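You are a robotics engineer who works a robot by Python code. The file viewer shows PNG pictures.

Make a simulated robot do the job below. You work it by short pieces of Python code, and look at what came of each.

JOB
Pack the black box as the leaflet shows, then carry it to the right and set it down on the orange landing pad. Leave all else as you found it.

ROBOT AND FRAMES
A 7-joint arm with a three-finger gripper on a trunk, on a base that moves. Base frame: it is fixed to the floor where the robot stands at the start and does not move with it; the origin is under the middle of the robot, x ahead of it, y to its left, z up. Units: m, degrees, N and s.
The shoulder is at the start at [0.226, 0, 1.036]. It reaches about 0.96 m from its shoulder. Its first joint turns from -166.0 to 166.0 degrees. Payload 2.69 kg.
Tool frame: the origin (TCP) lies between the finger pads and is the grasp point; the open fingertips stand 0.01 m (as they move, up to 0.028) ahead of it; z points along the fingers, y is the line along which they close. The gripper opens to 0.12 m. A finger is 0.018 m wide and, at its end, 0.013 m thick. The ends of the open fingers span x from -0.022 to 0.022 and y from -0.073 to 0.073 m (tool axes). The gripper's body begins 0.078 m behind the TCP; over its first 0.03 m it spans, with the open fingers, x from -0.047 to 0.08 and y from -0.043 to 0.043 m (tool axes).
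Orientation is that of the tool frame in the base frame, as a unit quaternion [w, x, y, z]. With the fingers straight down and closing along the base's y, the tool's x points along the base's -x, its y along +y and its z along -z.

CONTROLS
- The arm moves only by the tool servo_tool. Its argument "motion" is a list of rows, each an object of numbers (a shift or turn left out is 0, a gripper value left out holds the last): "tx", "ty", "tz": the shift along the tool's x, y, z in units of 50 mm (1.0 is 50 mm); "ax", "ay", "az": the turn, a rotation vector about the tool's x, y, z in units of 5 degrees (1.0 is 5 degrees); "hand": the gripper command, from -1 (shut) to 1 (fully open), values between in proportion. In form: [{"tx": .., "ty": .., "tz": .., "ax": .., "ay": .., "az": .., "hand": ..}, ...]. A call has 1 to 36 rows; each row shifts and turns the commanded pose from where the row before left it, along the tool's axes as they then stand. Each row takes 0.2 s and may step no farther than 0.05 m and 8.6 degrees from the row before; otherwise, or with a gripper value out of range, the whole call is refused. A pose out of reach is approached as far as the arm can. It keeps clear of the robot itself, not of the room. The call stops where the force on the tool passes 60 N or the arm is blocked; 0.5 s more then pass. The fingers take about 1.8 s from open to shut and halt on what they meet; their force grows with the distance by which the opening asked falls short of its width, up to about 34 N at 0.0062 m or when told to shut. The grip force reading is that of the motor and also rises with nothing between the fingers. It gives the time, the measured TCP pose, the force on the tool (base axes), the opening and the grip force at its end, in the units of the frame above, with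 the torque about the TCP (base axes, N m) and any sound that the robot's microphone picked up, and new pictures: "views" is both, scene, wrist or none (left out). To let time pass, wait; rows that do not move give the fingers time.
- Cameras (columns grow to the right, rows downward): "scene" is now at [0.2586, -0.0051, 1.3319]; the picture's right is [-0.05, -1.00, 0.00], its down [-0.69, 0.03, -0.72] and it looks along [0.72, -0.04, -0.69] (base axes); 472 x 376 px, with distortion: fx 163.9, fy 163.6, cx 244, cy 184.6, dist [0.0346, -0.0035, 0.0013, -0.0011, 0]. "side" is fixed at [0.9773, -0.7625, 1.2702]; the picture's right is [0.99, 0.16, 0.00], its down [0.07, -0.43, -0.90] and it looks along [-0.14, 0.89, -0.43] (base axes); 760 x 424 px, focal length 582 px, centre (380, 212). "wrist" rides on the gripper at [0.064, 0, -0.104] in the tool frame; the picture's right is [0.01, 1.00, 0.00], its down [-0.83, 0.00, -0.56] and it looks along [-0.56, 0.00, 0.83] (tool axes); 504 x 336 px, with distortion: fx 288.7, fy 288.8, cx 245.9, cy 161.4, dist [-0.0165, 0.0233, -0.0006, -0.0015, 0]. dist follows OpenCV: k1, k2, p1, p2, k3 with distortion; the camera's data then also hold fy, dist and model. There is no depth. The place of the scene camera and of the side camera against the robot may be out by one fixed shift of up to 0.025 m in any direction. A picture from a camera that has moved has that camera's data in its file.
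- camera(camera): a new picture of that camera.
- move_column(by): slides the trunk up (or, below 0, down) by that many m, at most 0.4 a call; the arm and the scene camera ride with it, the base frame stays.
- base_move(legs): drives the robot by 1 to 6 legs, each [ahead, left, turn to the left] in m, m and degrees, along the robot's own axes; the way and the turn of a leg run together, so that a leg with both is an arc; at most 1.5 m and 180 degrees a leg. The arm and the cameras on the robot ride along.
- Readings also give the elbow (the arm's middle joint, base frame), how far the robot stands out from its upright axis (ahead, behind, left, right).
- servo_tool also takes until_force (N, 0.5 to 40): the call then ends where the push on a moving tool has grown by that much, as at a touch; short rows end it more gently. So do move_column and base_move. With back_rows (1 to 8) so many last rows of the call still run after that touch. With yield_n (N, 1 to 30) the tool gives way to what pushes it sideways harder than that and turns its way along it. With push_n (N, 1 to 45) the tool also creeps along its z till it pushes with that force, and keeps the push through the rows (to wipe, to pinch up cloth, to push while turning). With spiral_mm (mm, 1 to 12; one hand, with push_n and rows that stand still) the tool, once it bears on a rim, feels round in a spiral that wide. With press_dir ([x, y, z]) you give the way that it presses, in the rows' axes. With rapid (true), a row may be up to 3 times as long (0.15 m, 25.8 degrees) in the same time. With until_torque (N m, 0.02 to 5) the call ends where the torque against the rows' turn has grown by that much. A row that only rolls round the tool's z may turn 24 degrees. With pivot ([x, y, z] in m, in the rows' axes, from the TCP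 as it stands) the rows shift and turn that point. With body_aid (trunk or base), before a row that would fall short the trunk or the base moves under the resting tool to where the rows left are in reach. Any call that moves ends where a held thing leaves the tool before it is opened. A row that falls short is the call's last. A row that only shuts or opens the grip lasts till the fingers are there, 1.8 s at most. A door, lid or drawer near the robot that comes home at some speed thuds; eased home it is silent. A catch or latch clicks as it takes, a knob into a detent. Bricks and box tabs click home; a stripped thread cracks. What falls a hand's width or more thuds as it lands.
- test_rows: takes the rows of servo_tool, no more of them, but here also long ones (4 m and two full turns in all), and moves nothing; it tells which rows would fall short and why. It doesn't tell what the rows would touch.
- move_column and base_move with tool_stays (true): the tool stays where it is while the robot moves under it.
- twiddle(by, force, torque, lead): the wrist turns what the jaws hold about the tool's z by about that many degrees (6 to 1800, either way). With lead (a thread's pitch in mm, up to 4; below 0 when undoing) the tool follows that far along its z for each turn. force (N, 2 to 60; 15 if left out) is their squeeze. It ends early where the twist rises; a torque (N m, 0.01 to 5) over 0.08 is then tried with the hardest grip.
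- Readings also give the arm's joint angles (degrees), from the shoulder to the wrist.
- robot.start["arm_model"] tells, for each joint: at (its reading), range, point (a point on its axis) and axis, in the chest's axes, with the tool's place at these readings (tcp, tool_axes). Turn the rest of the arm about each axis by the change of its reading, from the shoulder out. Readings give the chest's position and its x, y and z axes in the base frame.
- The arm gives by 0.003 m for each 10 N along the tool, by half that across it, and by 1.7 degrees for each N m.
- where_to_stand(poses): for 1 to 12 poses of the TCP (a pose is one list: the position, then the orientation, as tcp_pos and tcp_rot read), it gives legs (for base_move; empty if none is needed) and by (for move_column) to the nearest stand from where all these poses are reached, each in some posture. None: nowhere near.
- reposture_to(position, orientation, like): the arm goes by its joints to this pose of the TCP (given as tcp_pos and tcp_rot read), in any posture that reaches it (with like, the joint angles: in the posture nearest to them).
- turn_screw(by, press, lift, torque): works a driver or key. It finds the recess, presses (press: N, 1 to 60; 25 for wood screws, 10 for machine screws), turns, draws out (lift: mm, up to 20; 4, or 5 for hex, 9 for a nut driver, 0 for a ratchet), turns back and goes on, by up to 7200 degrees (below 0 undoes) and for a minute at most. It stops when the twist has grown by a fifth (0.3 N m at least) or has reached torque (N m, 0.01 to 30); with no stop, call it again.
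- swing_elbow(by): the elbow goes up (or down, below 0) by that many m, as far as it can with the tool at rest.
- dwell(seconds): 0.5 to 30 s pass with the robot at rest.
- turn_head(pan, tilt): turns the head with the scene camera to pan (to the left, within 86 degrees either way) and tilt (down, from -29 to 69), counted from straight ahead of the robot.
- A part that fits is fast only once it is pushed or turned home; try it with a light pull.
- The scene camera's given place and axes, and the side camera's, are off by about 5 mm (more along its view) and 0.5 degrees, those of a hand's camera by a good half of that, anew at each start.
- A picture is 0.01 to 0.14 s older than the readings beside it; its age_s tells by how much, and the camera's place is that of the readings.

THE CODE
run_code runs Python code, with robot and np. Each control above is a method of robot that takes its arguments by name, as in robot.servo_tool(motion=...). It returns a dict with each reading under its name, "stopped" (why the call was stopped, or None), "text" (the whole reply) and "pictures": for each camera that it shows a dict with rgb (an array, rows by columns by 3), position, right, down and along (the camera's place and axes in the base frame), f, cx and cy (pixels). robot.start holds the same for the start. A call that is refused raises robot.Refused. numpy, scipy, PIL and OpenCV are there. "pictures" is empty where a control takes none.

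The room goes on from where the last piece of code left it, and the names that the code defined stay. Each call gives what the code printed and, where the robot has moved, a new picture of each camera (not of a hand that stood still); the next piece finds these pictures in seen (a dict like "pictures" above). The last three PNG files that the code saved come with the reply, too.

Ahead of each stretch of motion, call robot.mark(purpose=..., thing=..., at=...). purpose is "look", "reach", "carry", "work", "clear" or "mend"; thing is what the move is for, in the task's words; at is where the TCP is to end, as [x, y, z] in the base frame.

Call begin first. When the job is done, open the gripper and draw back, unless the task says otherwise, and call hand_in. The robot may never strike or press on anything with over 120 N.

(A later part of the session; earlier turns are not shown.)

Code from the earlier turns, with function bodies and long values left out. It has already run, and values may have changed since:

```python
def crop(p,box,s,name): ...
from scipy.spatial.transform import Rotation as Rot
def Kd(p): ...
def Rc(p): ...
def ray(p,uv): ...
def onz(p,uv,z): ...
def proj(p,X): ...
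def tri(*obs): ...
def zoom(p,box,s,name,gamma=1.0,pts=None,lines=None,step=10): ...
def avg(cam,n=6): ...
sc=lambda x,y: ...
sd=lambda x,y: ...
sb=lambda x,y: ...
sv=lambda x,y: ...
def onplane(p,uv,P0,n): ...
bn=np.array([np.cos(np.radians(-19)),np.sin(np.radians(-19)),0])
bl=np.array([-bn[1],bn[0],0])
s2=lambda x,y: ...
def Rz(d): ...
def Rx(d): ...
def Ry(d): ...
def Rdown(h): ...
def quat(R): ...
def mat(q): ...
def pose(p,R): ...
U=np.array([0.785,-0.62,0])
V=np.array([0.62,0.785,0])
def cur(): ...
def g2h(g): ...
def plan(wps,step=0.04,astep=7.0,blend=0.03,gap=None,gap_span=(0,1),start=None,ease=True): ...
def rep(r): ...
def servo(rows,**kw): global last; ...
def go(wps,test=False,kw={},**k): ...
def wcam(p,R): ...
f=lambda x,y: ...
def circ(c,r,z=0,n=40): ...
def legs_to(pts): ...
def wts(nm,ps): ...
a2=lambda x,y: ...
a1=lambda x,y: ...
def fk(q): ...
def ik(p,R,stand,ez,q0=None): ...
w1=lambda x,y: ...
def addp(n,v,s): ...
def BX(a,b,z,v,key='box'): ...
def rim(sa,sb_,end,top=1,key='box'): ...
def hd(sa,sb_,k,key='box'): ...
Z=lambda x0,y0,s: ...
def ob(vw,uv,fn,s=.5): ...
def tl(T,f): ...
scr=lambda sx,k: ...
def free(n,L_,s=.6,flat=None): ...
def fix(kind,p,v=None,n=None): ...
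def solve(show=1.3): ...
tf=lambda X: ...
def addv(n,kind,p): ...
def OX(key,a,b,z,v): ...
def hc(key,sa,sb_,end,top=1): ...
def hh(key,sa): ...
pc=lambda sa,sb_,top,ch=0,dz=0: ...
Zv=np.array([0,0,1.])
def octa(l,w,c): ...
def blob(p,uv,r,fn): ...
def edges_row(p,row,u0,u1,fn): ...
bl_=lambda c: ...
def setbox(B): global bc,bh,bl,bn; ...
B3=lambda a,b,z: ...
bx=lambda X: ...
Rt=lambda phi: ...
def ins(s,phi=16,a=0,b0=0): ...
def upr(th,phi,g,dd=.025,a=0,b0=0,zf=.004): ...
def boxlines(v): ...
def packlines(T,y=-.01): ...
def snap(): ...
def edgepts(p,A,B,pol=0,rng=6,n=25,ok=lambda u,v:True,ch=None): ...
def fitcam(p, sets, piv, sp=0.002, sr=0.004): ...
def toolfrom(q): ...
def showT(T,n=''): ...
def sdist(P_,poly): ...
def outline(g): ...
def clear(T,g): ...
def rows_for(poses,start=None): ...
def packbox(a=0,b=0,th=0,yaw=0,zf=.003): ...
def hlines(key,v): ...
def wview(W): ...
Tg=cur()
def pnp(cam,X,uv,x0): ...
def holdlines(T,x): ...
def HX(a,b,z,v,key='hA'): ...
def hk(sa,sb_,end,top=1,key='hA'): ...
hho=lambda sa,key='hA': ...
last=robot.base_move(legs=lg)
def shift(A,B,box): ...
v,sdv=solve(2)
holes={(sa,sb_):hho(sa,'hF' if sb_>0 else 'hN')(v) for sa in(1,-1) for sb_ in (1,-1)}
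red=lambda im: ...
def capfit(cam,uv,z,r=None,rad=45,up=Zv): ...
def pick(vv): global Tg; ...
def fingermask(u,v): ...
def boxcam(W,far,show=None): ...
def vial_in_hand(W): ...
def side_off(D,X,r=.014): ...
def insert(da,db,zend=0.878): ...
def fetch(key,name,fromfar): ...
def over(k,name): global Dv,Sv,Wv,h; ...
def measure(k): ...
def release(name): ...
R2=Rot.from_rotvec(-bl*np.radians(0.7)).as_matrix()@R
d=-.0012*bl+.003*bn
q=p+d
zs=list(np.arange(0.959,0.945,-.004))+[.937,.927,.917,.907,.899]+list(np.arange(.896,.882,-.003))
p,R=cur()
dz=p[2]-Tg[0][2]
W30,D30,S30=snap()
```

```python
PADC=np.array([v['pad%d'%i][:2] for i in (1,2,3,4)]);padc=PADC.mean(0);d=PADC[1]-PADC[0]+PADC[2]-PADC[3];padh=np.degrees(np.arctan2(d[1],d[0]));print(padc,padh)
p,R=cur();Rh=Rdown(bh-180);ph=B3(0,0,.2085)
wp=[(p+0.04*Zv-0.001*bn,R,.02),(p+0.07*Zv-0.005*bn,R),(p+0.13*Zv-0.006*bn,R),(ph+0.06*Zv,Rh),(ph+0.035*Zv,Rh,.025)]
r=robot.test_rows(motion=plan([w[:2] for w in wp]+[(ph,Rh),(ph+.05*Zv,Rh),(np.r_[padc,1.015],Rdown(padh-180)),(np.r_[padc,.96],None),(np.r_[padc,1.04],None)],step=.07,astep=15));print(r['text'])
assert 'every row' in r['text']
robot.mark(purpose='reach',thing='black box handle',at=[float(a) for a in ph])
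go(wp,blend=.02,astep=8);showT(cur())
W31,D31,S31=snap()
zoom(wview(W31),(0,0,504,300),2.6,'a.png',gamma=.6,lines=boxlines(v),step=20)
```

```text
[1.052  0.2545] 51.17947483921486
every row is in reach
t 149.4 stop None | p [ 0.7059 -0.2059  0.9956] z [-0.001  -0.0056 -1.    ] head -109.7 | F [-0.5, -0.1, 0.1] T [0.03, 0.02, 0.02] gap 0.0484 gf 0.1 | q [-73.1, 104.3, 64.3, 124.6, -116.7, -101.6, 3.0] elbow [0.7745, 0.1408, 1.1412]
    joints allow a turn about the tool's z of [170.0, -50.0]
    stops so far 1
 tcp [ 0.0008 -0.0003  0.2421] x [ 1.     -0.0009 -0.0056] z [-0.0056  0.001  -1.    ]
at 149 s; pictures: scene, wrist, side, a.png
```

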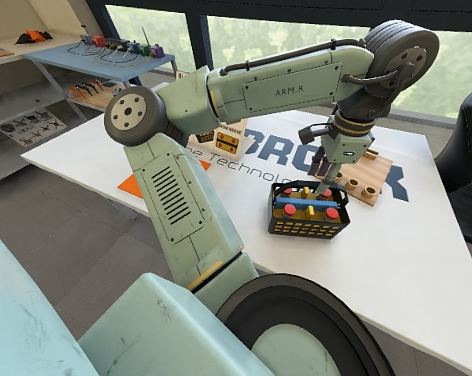

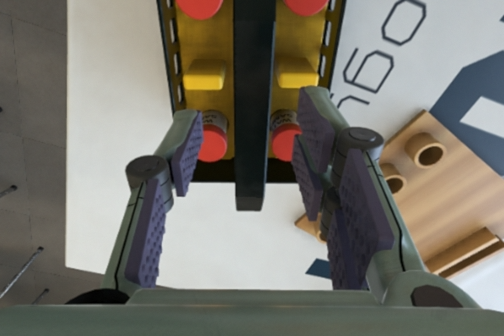

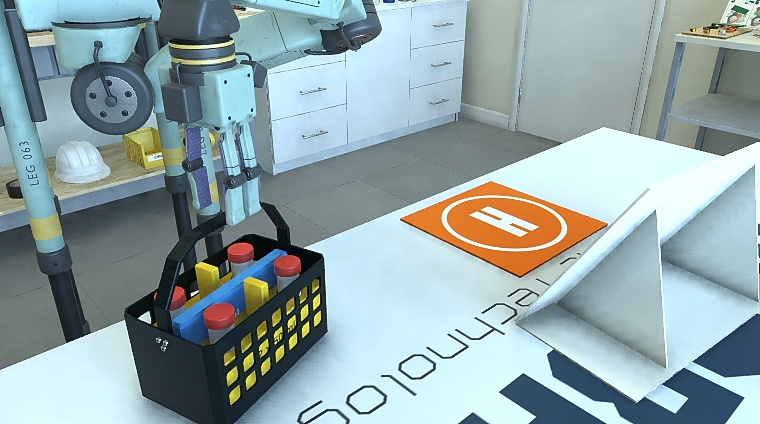

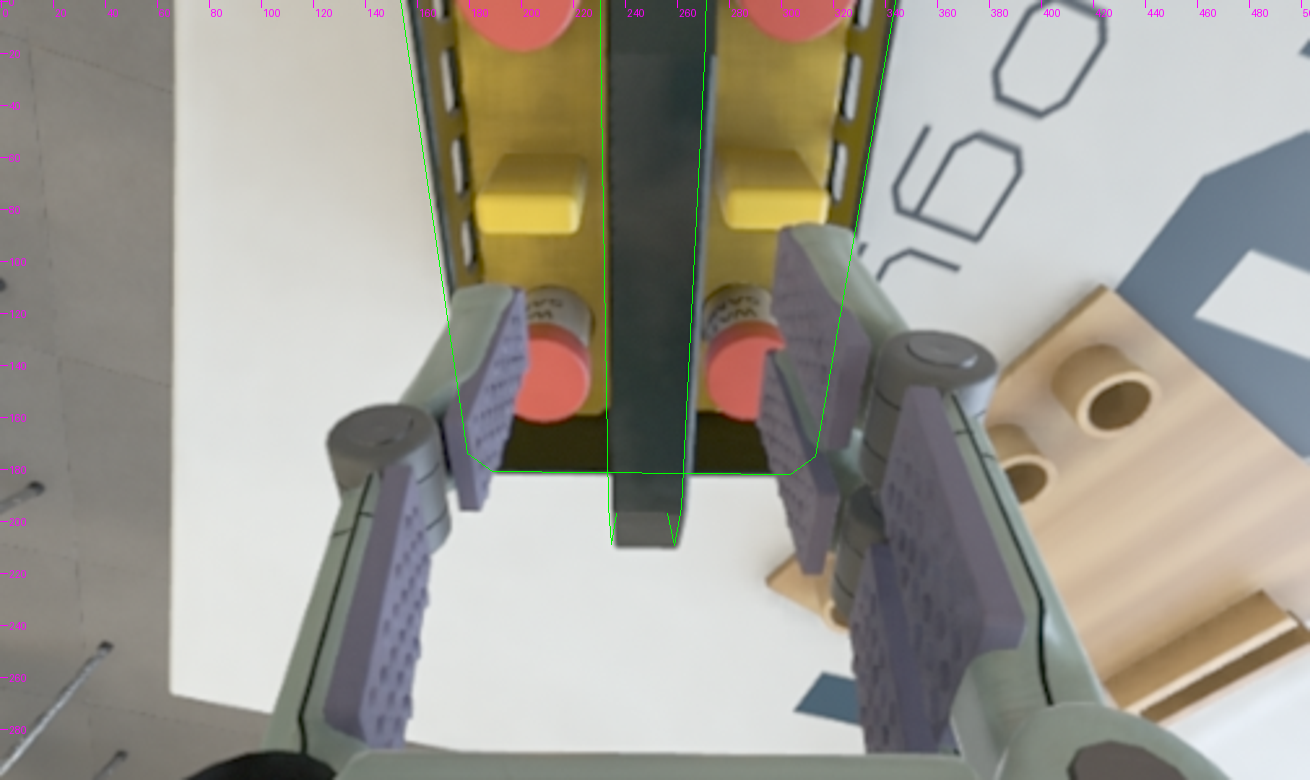

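```python
pg=ph+0.0015*bn
go([(pg,Rh)],step=.02)
servo([{'hand':-1},{}]);Tg=cur();Wg=avg('wrist',2)
assert 0.012<last['finger_gap']<0.024
robot.mark(purpose='carry',thing='black box',at=[float(padc[0]),float(padc[1]),0.965])
p,R=cur()
go([(p+0.012*Zv,R,.006),(p+0.05*Zv,R,.015)])
W32,D32,S32=snap()
zoom(np.hstack([Wg['rgb'][0:260,130:370],W32['rgb'][0:260,130:370]]),(0,0,480,260),3,'a.png',gamma=.6,step=50)
zoom(D32,(100,110,350,400),3.6,'b.png',gamma=.6,step=50)
```

```text
t 150.5 stop None | p [ 0.7093 -0.2075  0.9624] z [ 0.0005  0.0028 -1.    ] head -109.8 | F [-0.2, -0.4, -0.5] T [0.01, -0.02, 0.0] gap 0.0481 gf 0.1 | q [-72.8, 101.8, 68.4, 126.7, -112.6, -99.8, 2.5] elbow [0.7811, 0.1389, 1.1273]
    joints allow a turn about the tool's z of [170.0, -70.0]
    stops so far 1
t 151.9 stop None | p [ 0.7081 -0.2073  0.9621] z [ 0.0005  0.0028 -1.    ] head -109.8 | F [-3.3, 1.2, -0.3] T [0.01, -0.07, -0.02] gap 0.0185 gf 33.9 | q [-72.8, 101.8, 68.4, 126.9, -112.6, -99.8, 2.4] elbow [0.7811, 0.1389, 1.1273]
    mean force [-1.57, 0.85, -0.04]
    joints allow a turn about the tool's z of [170.0, -70.0]
    stops so far 1
t 153.7 stop None | p [ 0.7082 -0.2068  1.0132] z [ 0.0005  0.0028 -1.    ] head -109.8 | F [0.7, 0.4, -10.8] T [-0.03, 0.01, -0.01] gap 0.0185 gf 34.1 | q [-72.5, 105.9, 63.0, 122.2, -118.5, -103.1, 3.7] elbow [0.7729, 0.1362, 1.1526]
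    joints allow a turn about the tool's z of [170.0, -50.0]
    stops so far 1
at 154 s; pictures: scene, wrist, side, a.png, b.png
```

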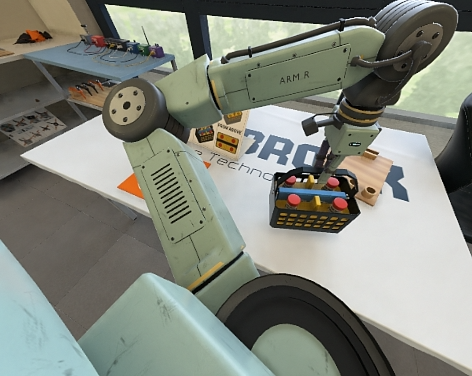

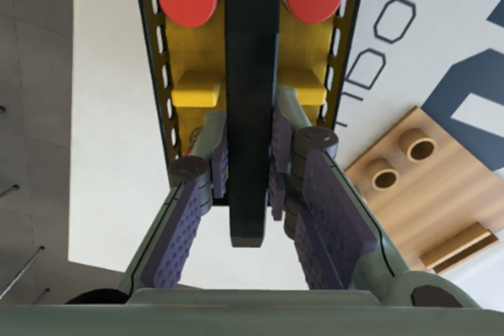

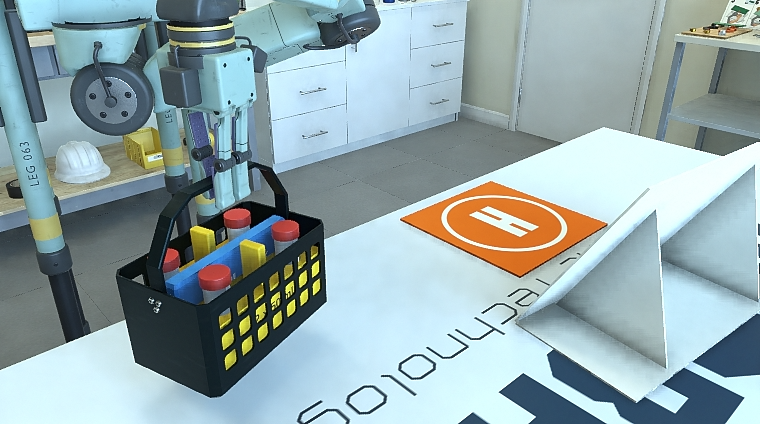

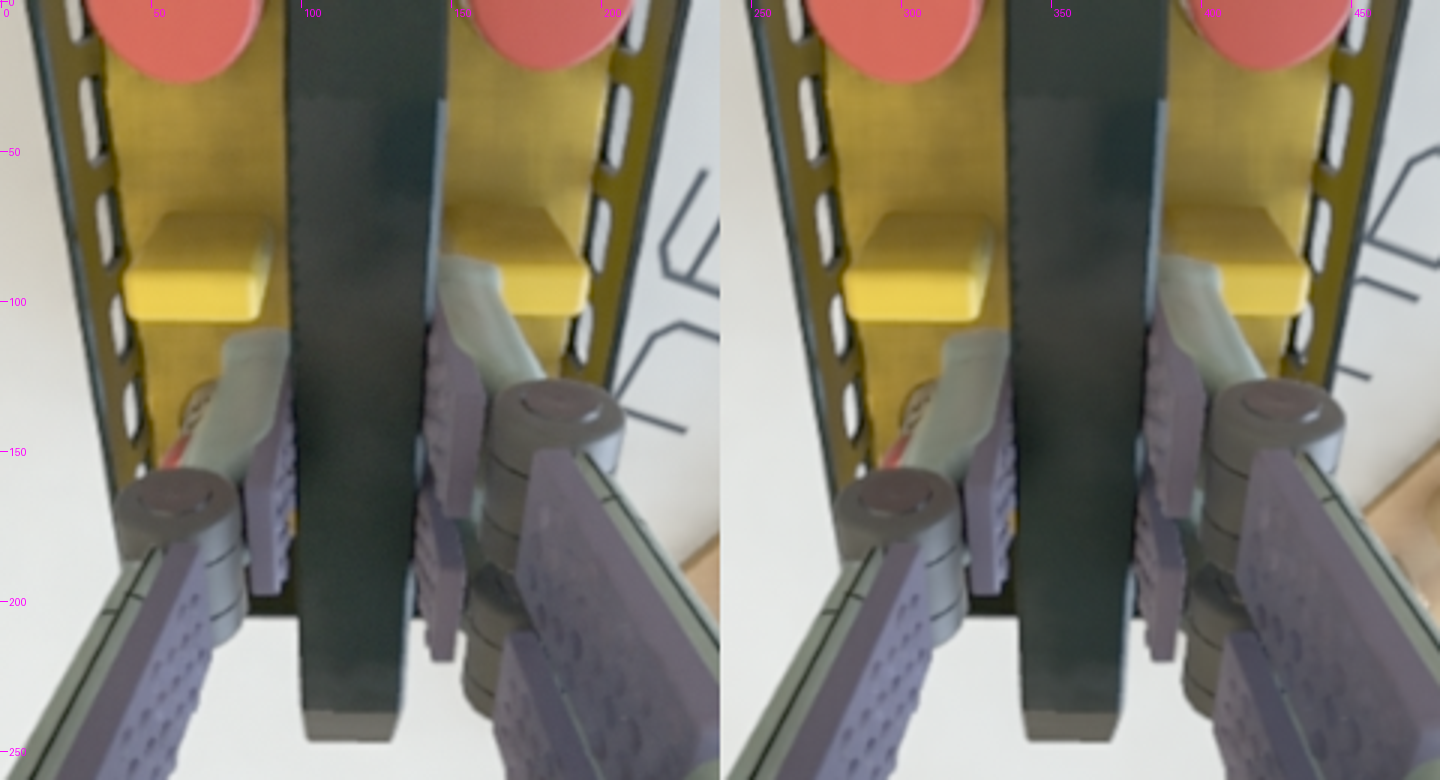

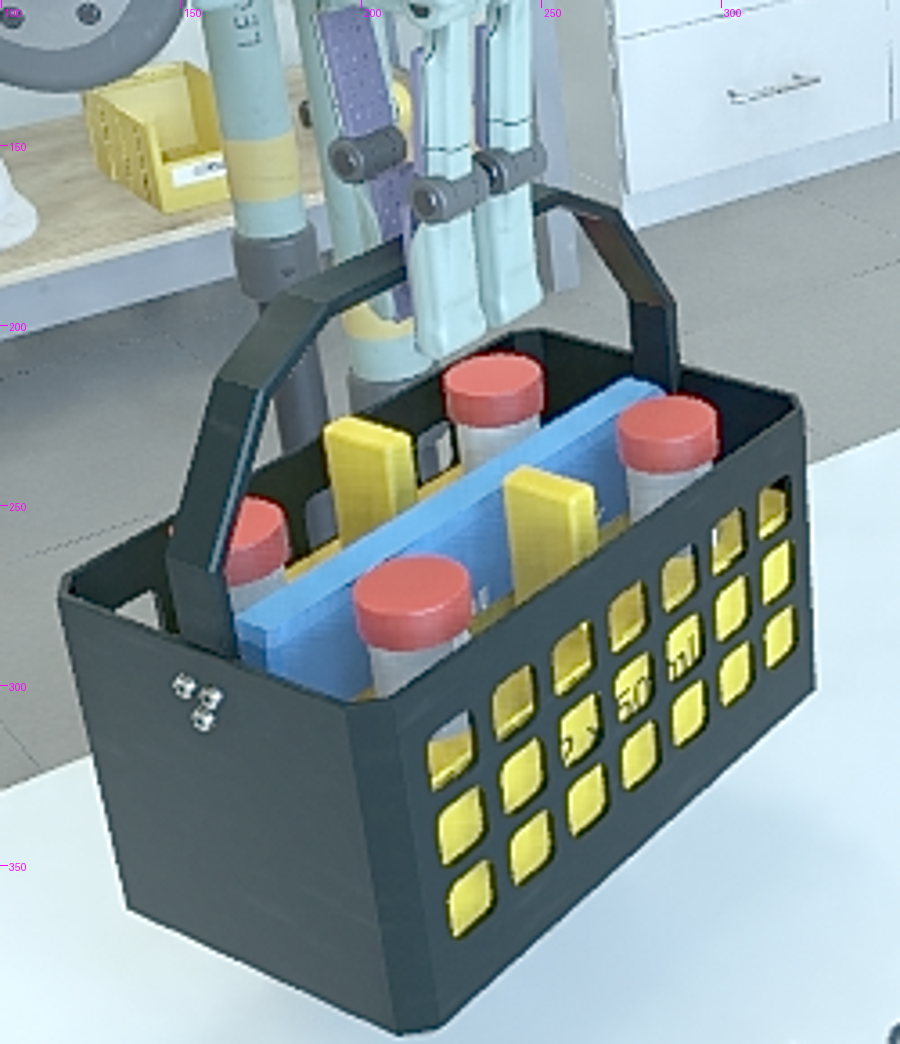

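```python
Rp=Rdown(padh-180)
wp=[(np.r_[padc,1.015],Rp),(np.r_[padc,0.985],Rp,.012)]
r=robot.test_rows(motion=plan(wp,step=.028));print(r['text'])
assert 'every row' in r['text']
go(wp,step=.028)
W33,D33,S33=snap()
zoom(D33,(385,60,620,290),4.5,'a.png',gamma=.7,step=50)
```

```text
every row is in reach
t 159.9 stop None | p [1.0515 0.2555 0.9834] z [ 0.0027 -0.0009 -1.    ] head -128.6 | F [0.7, 0.3, -11.2] T [0.01, 0.0, -0.02] gap 0.0185 gf 34.4 | q [-98.4, 104.3, 83.0, 55.4, -98.0, -103.6, 120.6] elbow [0.6984, 0.2668, 1.1296]
    joints allow a turn about the tool's z of [50.0, -290.0]
    stops so far 1
at 160 s; pictures: scene, wrist, side, a.png
```

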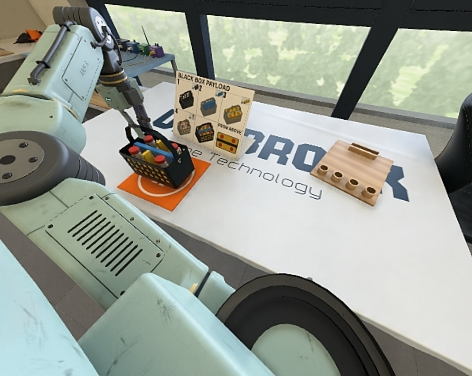

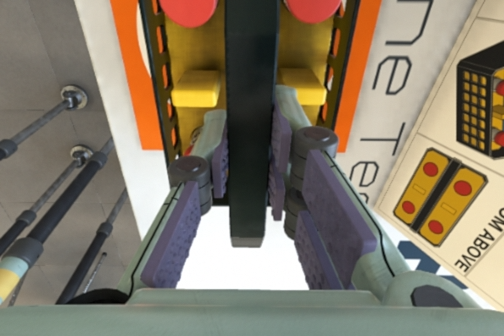

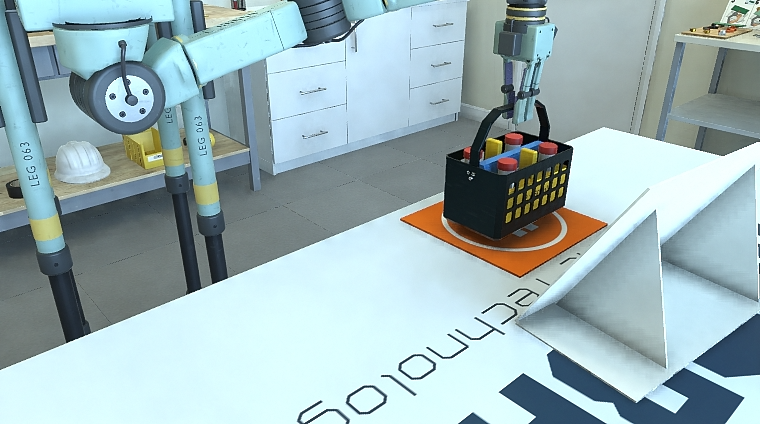

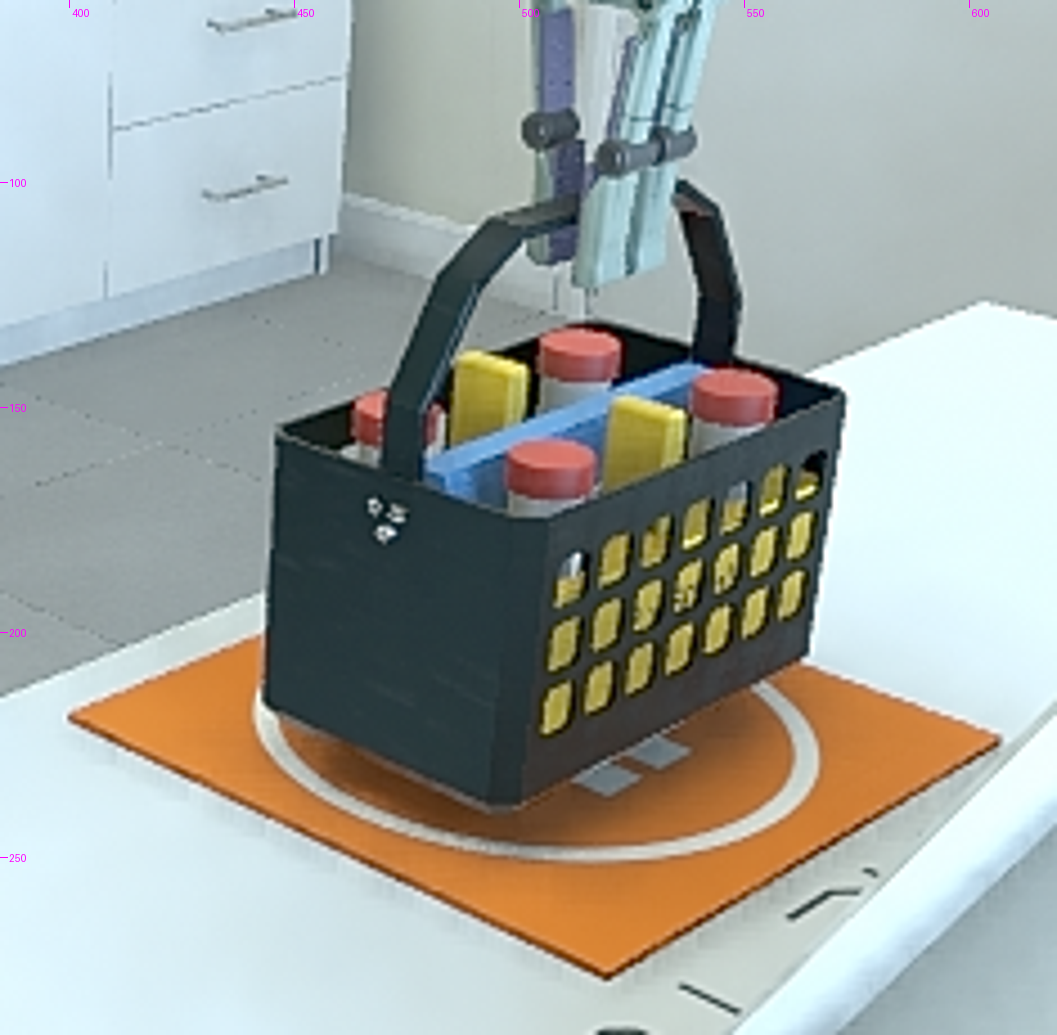

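```python
p,R=cur()
zs=[.979,.975,.971]+list(np.arange(.9695,.956,-.0015))
servo(rows_for([(np.r_[p[:2],z],R) for z in zs]),until_force=10.5)
```

```text
t 162.5 stop stopped in row 11: the force on the tool changed by as much as was asked; the commanded pose now lies on the row's line, as far along as the tool got | p [1.0534 0.2534 0.9666] z [ 0.0027 -0.0009 -1.    ] head -128.5 | F [-2.1, -0.9, -8.6] T [0.07, -0.05, 0.0] gap 0.0185 gf 34.0 | q [-98.9, 102.6, 82.8, 57.0, -96.8, -102.6, 119.7] elbow [0.6992, 0.2713, 1.1185]
    joints allow a turn about the tool's z of [50.0, -290.0]
    stops so far 1
    stopped in row 11 the force on the tool changed by as much as was asked; the commanded pose now lies on the row's line, as far along as the tool got
at 163 s; pictures: scene, wrist, side
```

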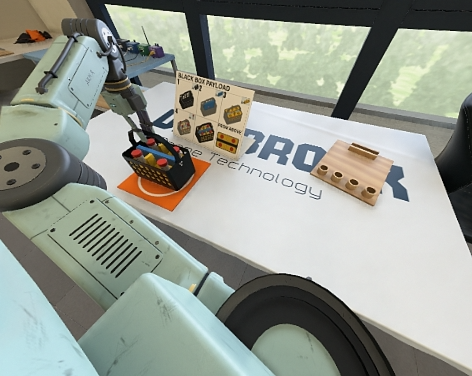

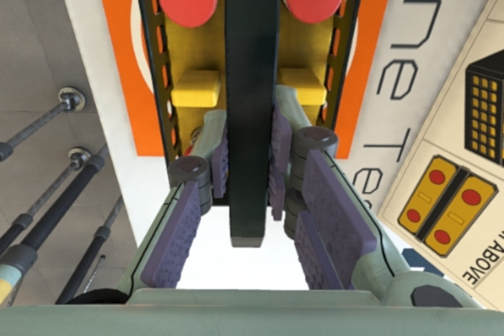

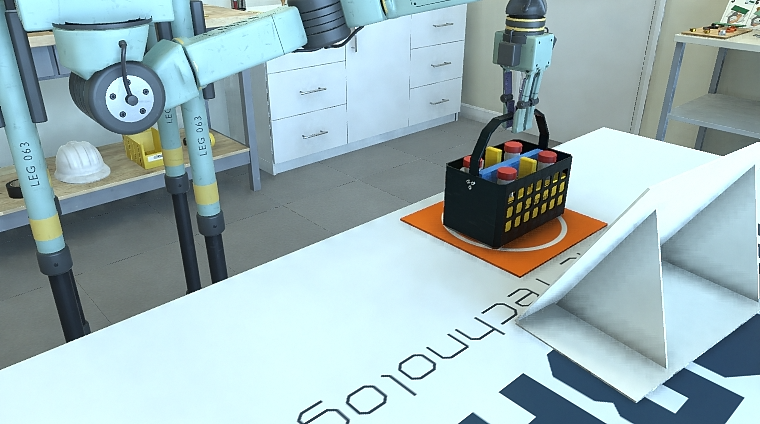

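```python
servo([{'tz':0.001/0.05},{'tz':0.001/0.05},{},{},{}])
assert last['mean force'][2]>-7
p,R=cur();e=p+0.13*Zv-0.10*U-0.08*V
robot.mark(purpose='clear',thing='black box',at=[float(a) for a in e])
servo([{'hand':g2h(0.05)}])
go([(p+0.03*Zv,R,.02),(p+0.075*Zv,R),(e,R)],gap=0.12,gap_span=(.15,1),step=.03)
W34,D34,S34=snap()
zoom(D34,(385,60,620,290),4.5,'a.png',gamma=.7,step=50)
zoom(S34,(100,60,410,230),4,'b.png',gamma=.8,step=50)
```

```text
t 163.6 stop None | p [1.053  0.2533 0.9665] z [ 0.0036  0.0017 -1.    ] head -128.6 | F [1.9, -1.0, -5.2] T [0.03, -0.05, 0.01] gap 0.0185 gf 34.1 | q [-99.1, 102.6, 82.7, 57.4, -96.7, -102.5, 119.6] elbow [0.7034, 0.2747, 1.1217]
    mean force [2.01, -0.59, -5.42]
    joints allow a turn about the tool's z of [50.0, -290.0]
    stops so far 1
t 165.4 stop None | p [1.0529 0.2542 0.9676] z [ 0.0027 -0.0009 -1.    ] head -128.6 | F [0.4, 0.3, 0.9] T [0.03, 0.02, -0.02] gap 0.05 gf 0.1 | q [-98.9, 102.5, 82.6, 57.0, -96.6, -102.7, 119.7] elbow [0.6998, 0.2716, 1.1154]
    mean force [-0.31, -0.03, -2.1]
    joints allow a turn about the tool's z of [50.0, -290.0]
    stops so far 1
t 168.4 stop None | p [0.9224 0.2547 1.0935] z [ 0.0071 -0.001  -1.    ] head -128.9 | F [0.1, -1.1, 0.2] T [-0.01, 0.01, -0.03] gap 0.1196 gf 0.1 | q [-117.0, 110.1, 68.1, 78.5, -107.1, -114.0, 110.7] elbow [0.6049, 0.325, 1.1737]
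    joints allow a turn about the tool's z of [60.0, 0.0]
    stops so far 1
at 168 s; pictures: scene, wrist, side, a.png, b.png
```

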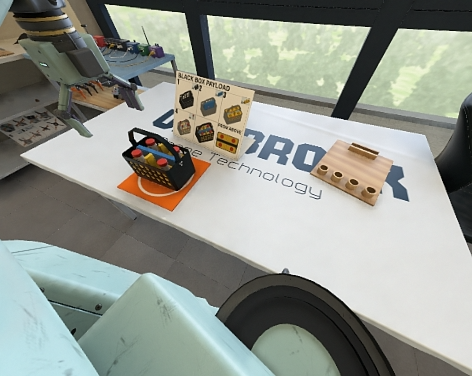

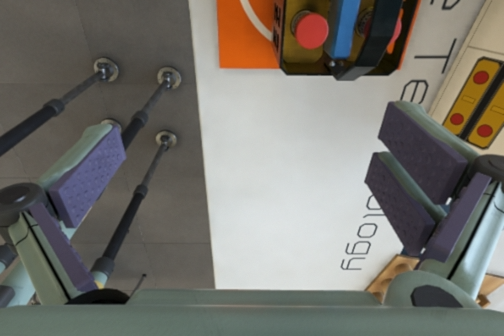

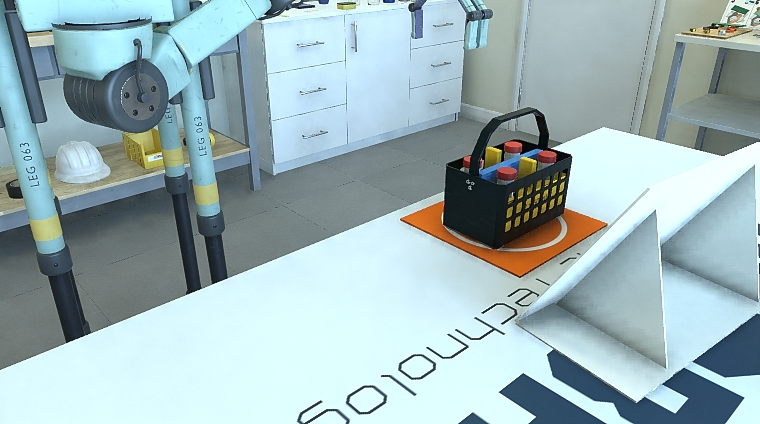

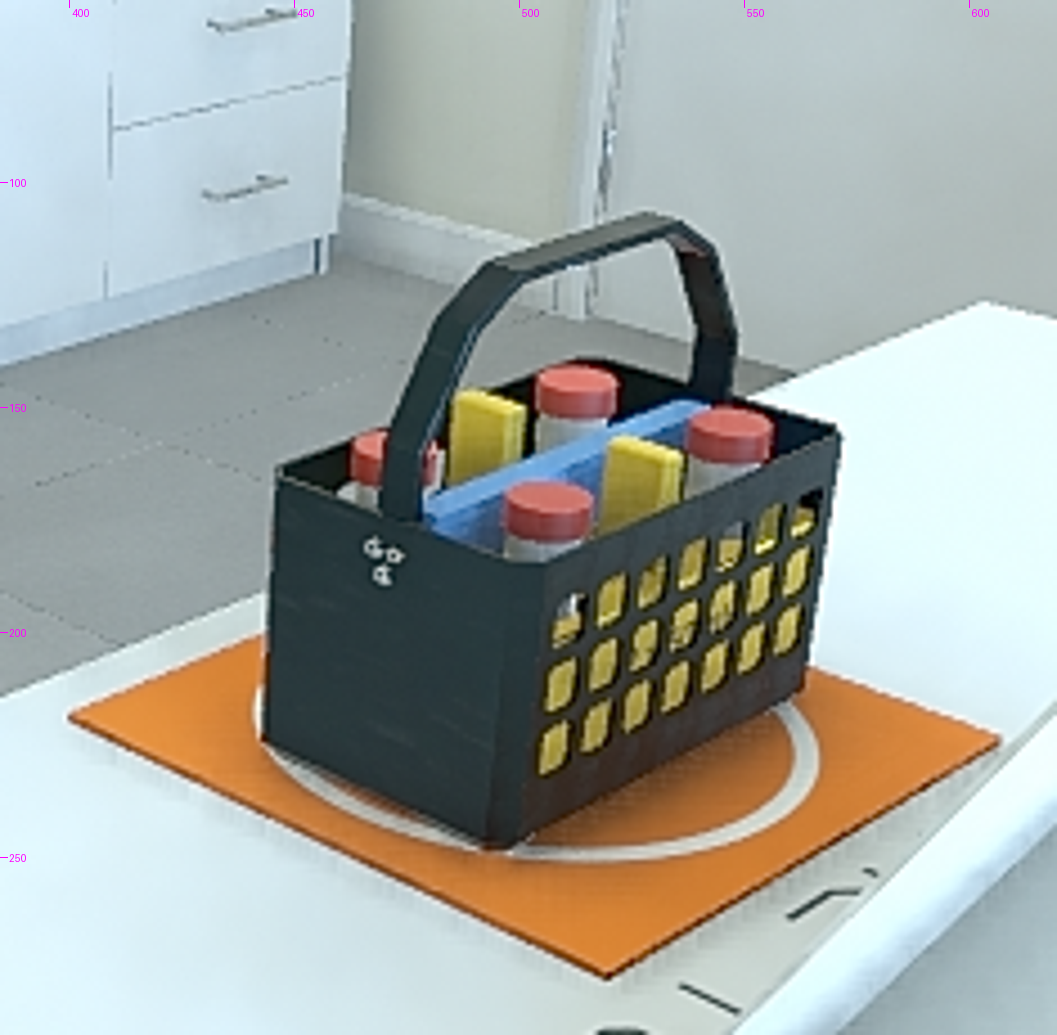

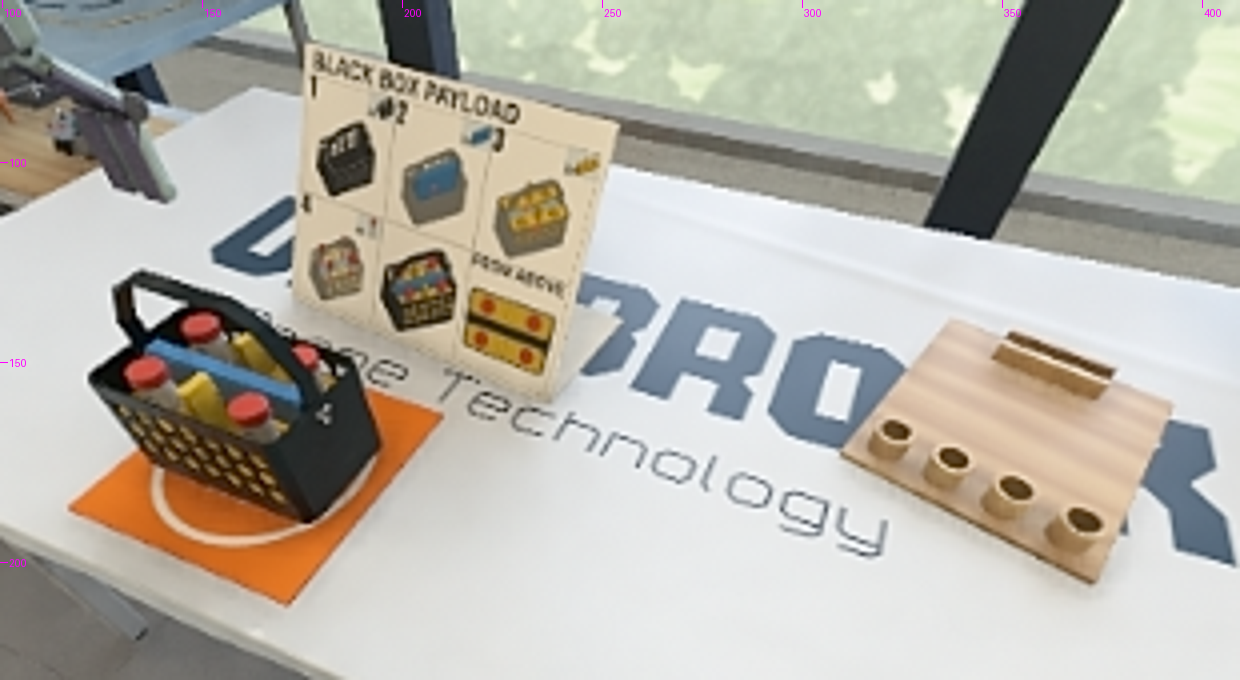

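Request:
hand_in()

```text
Handed in.
```

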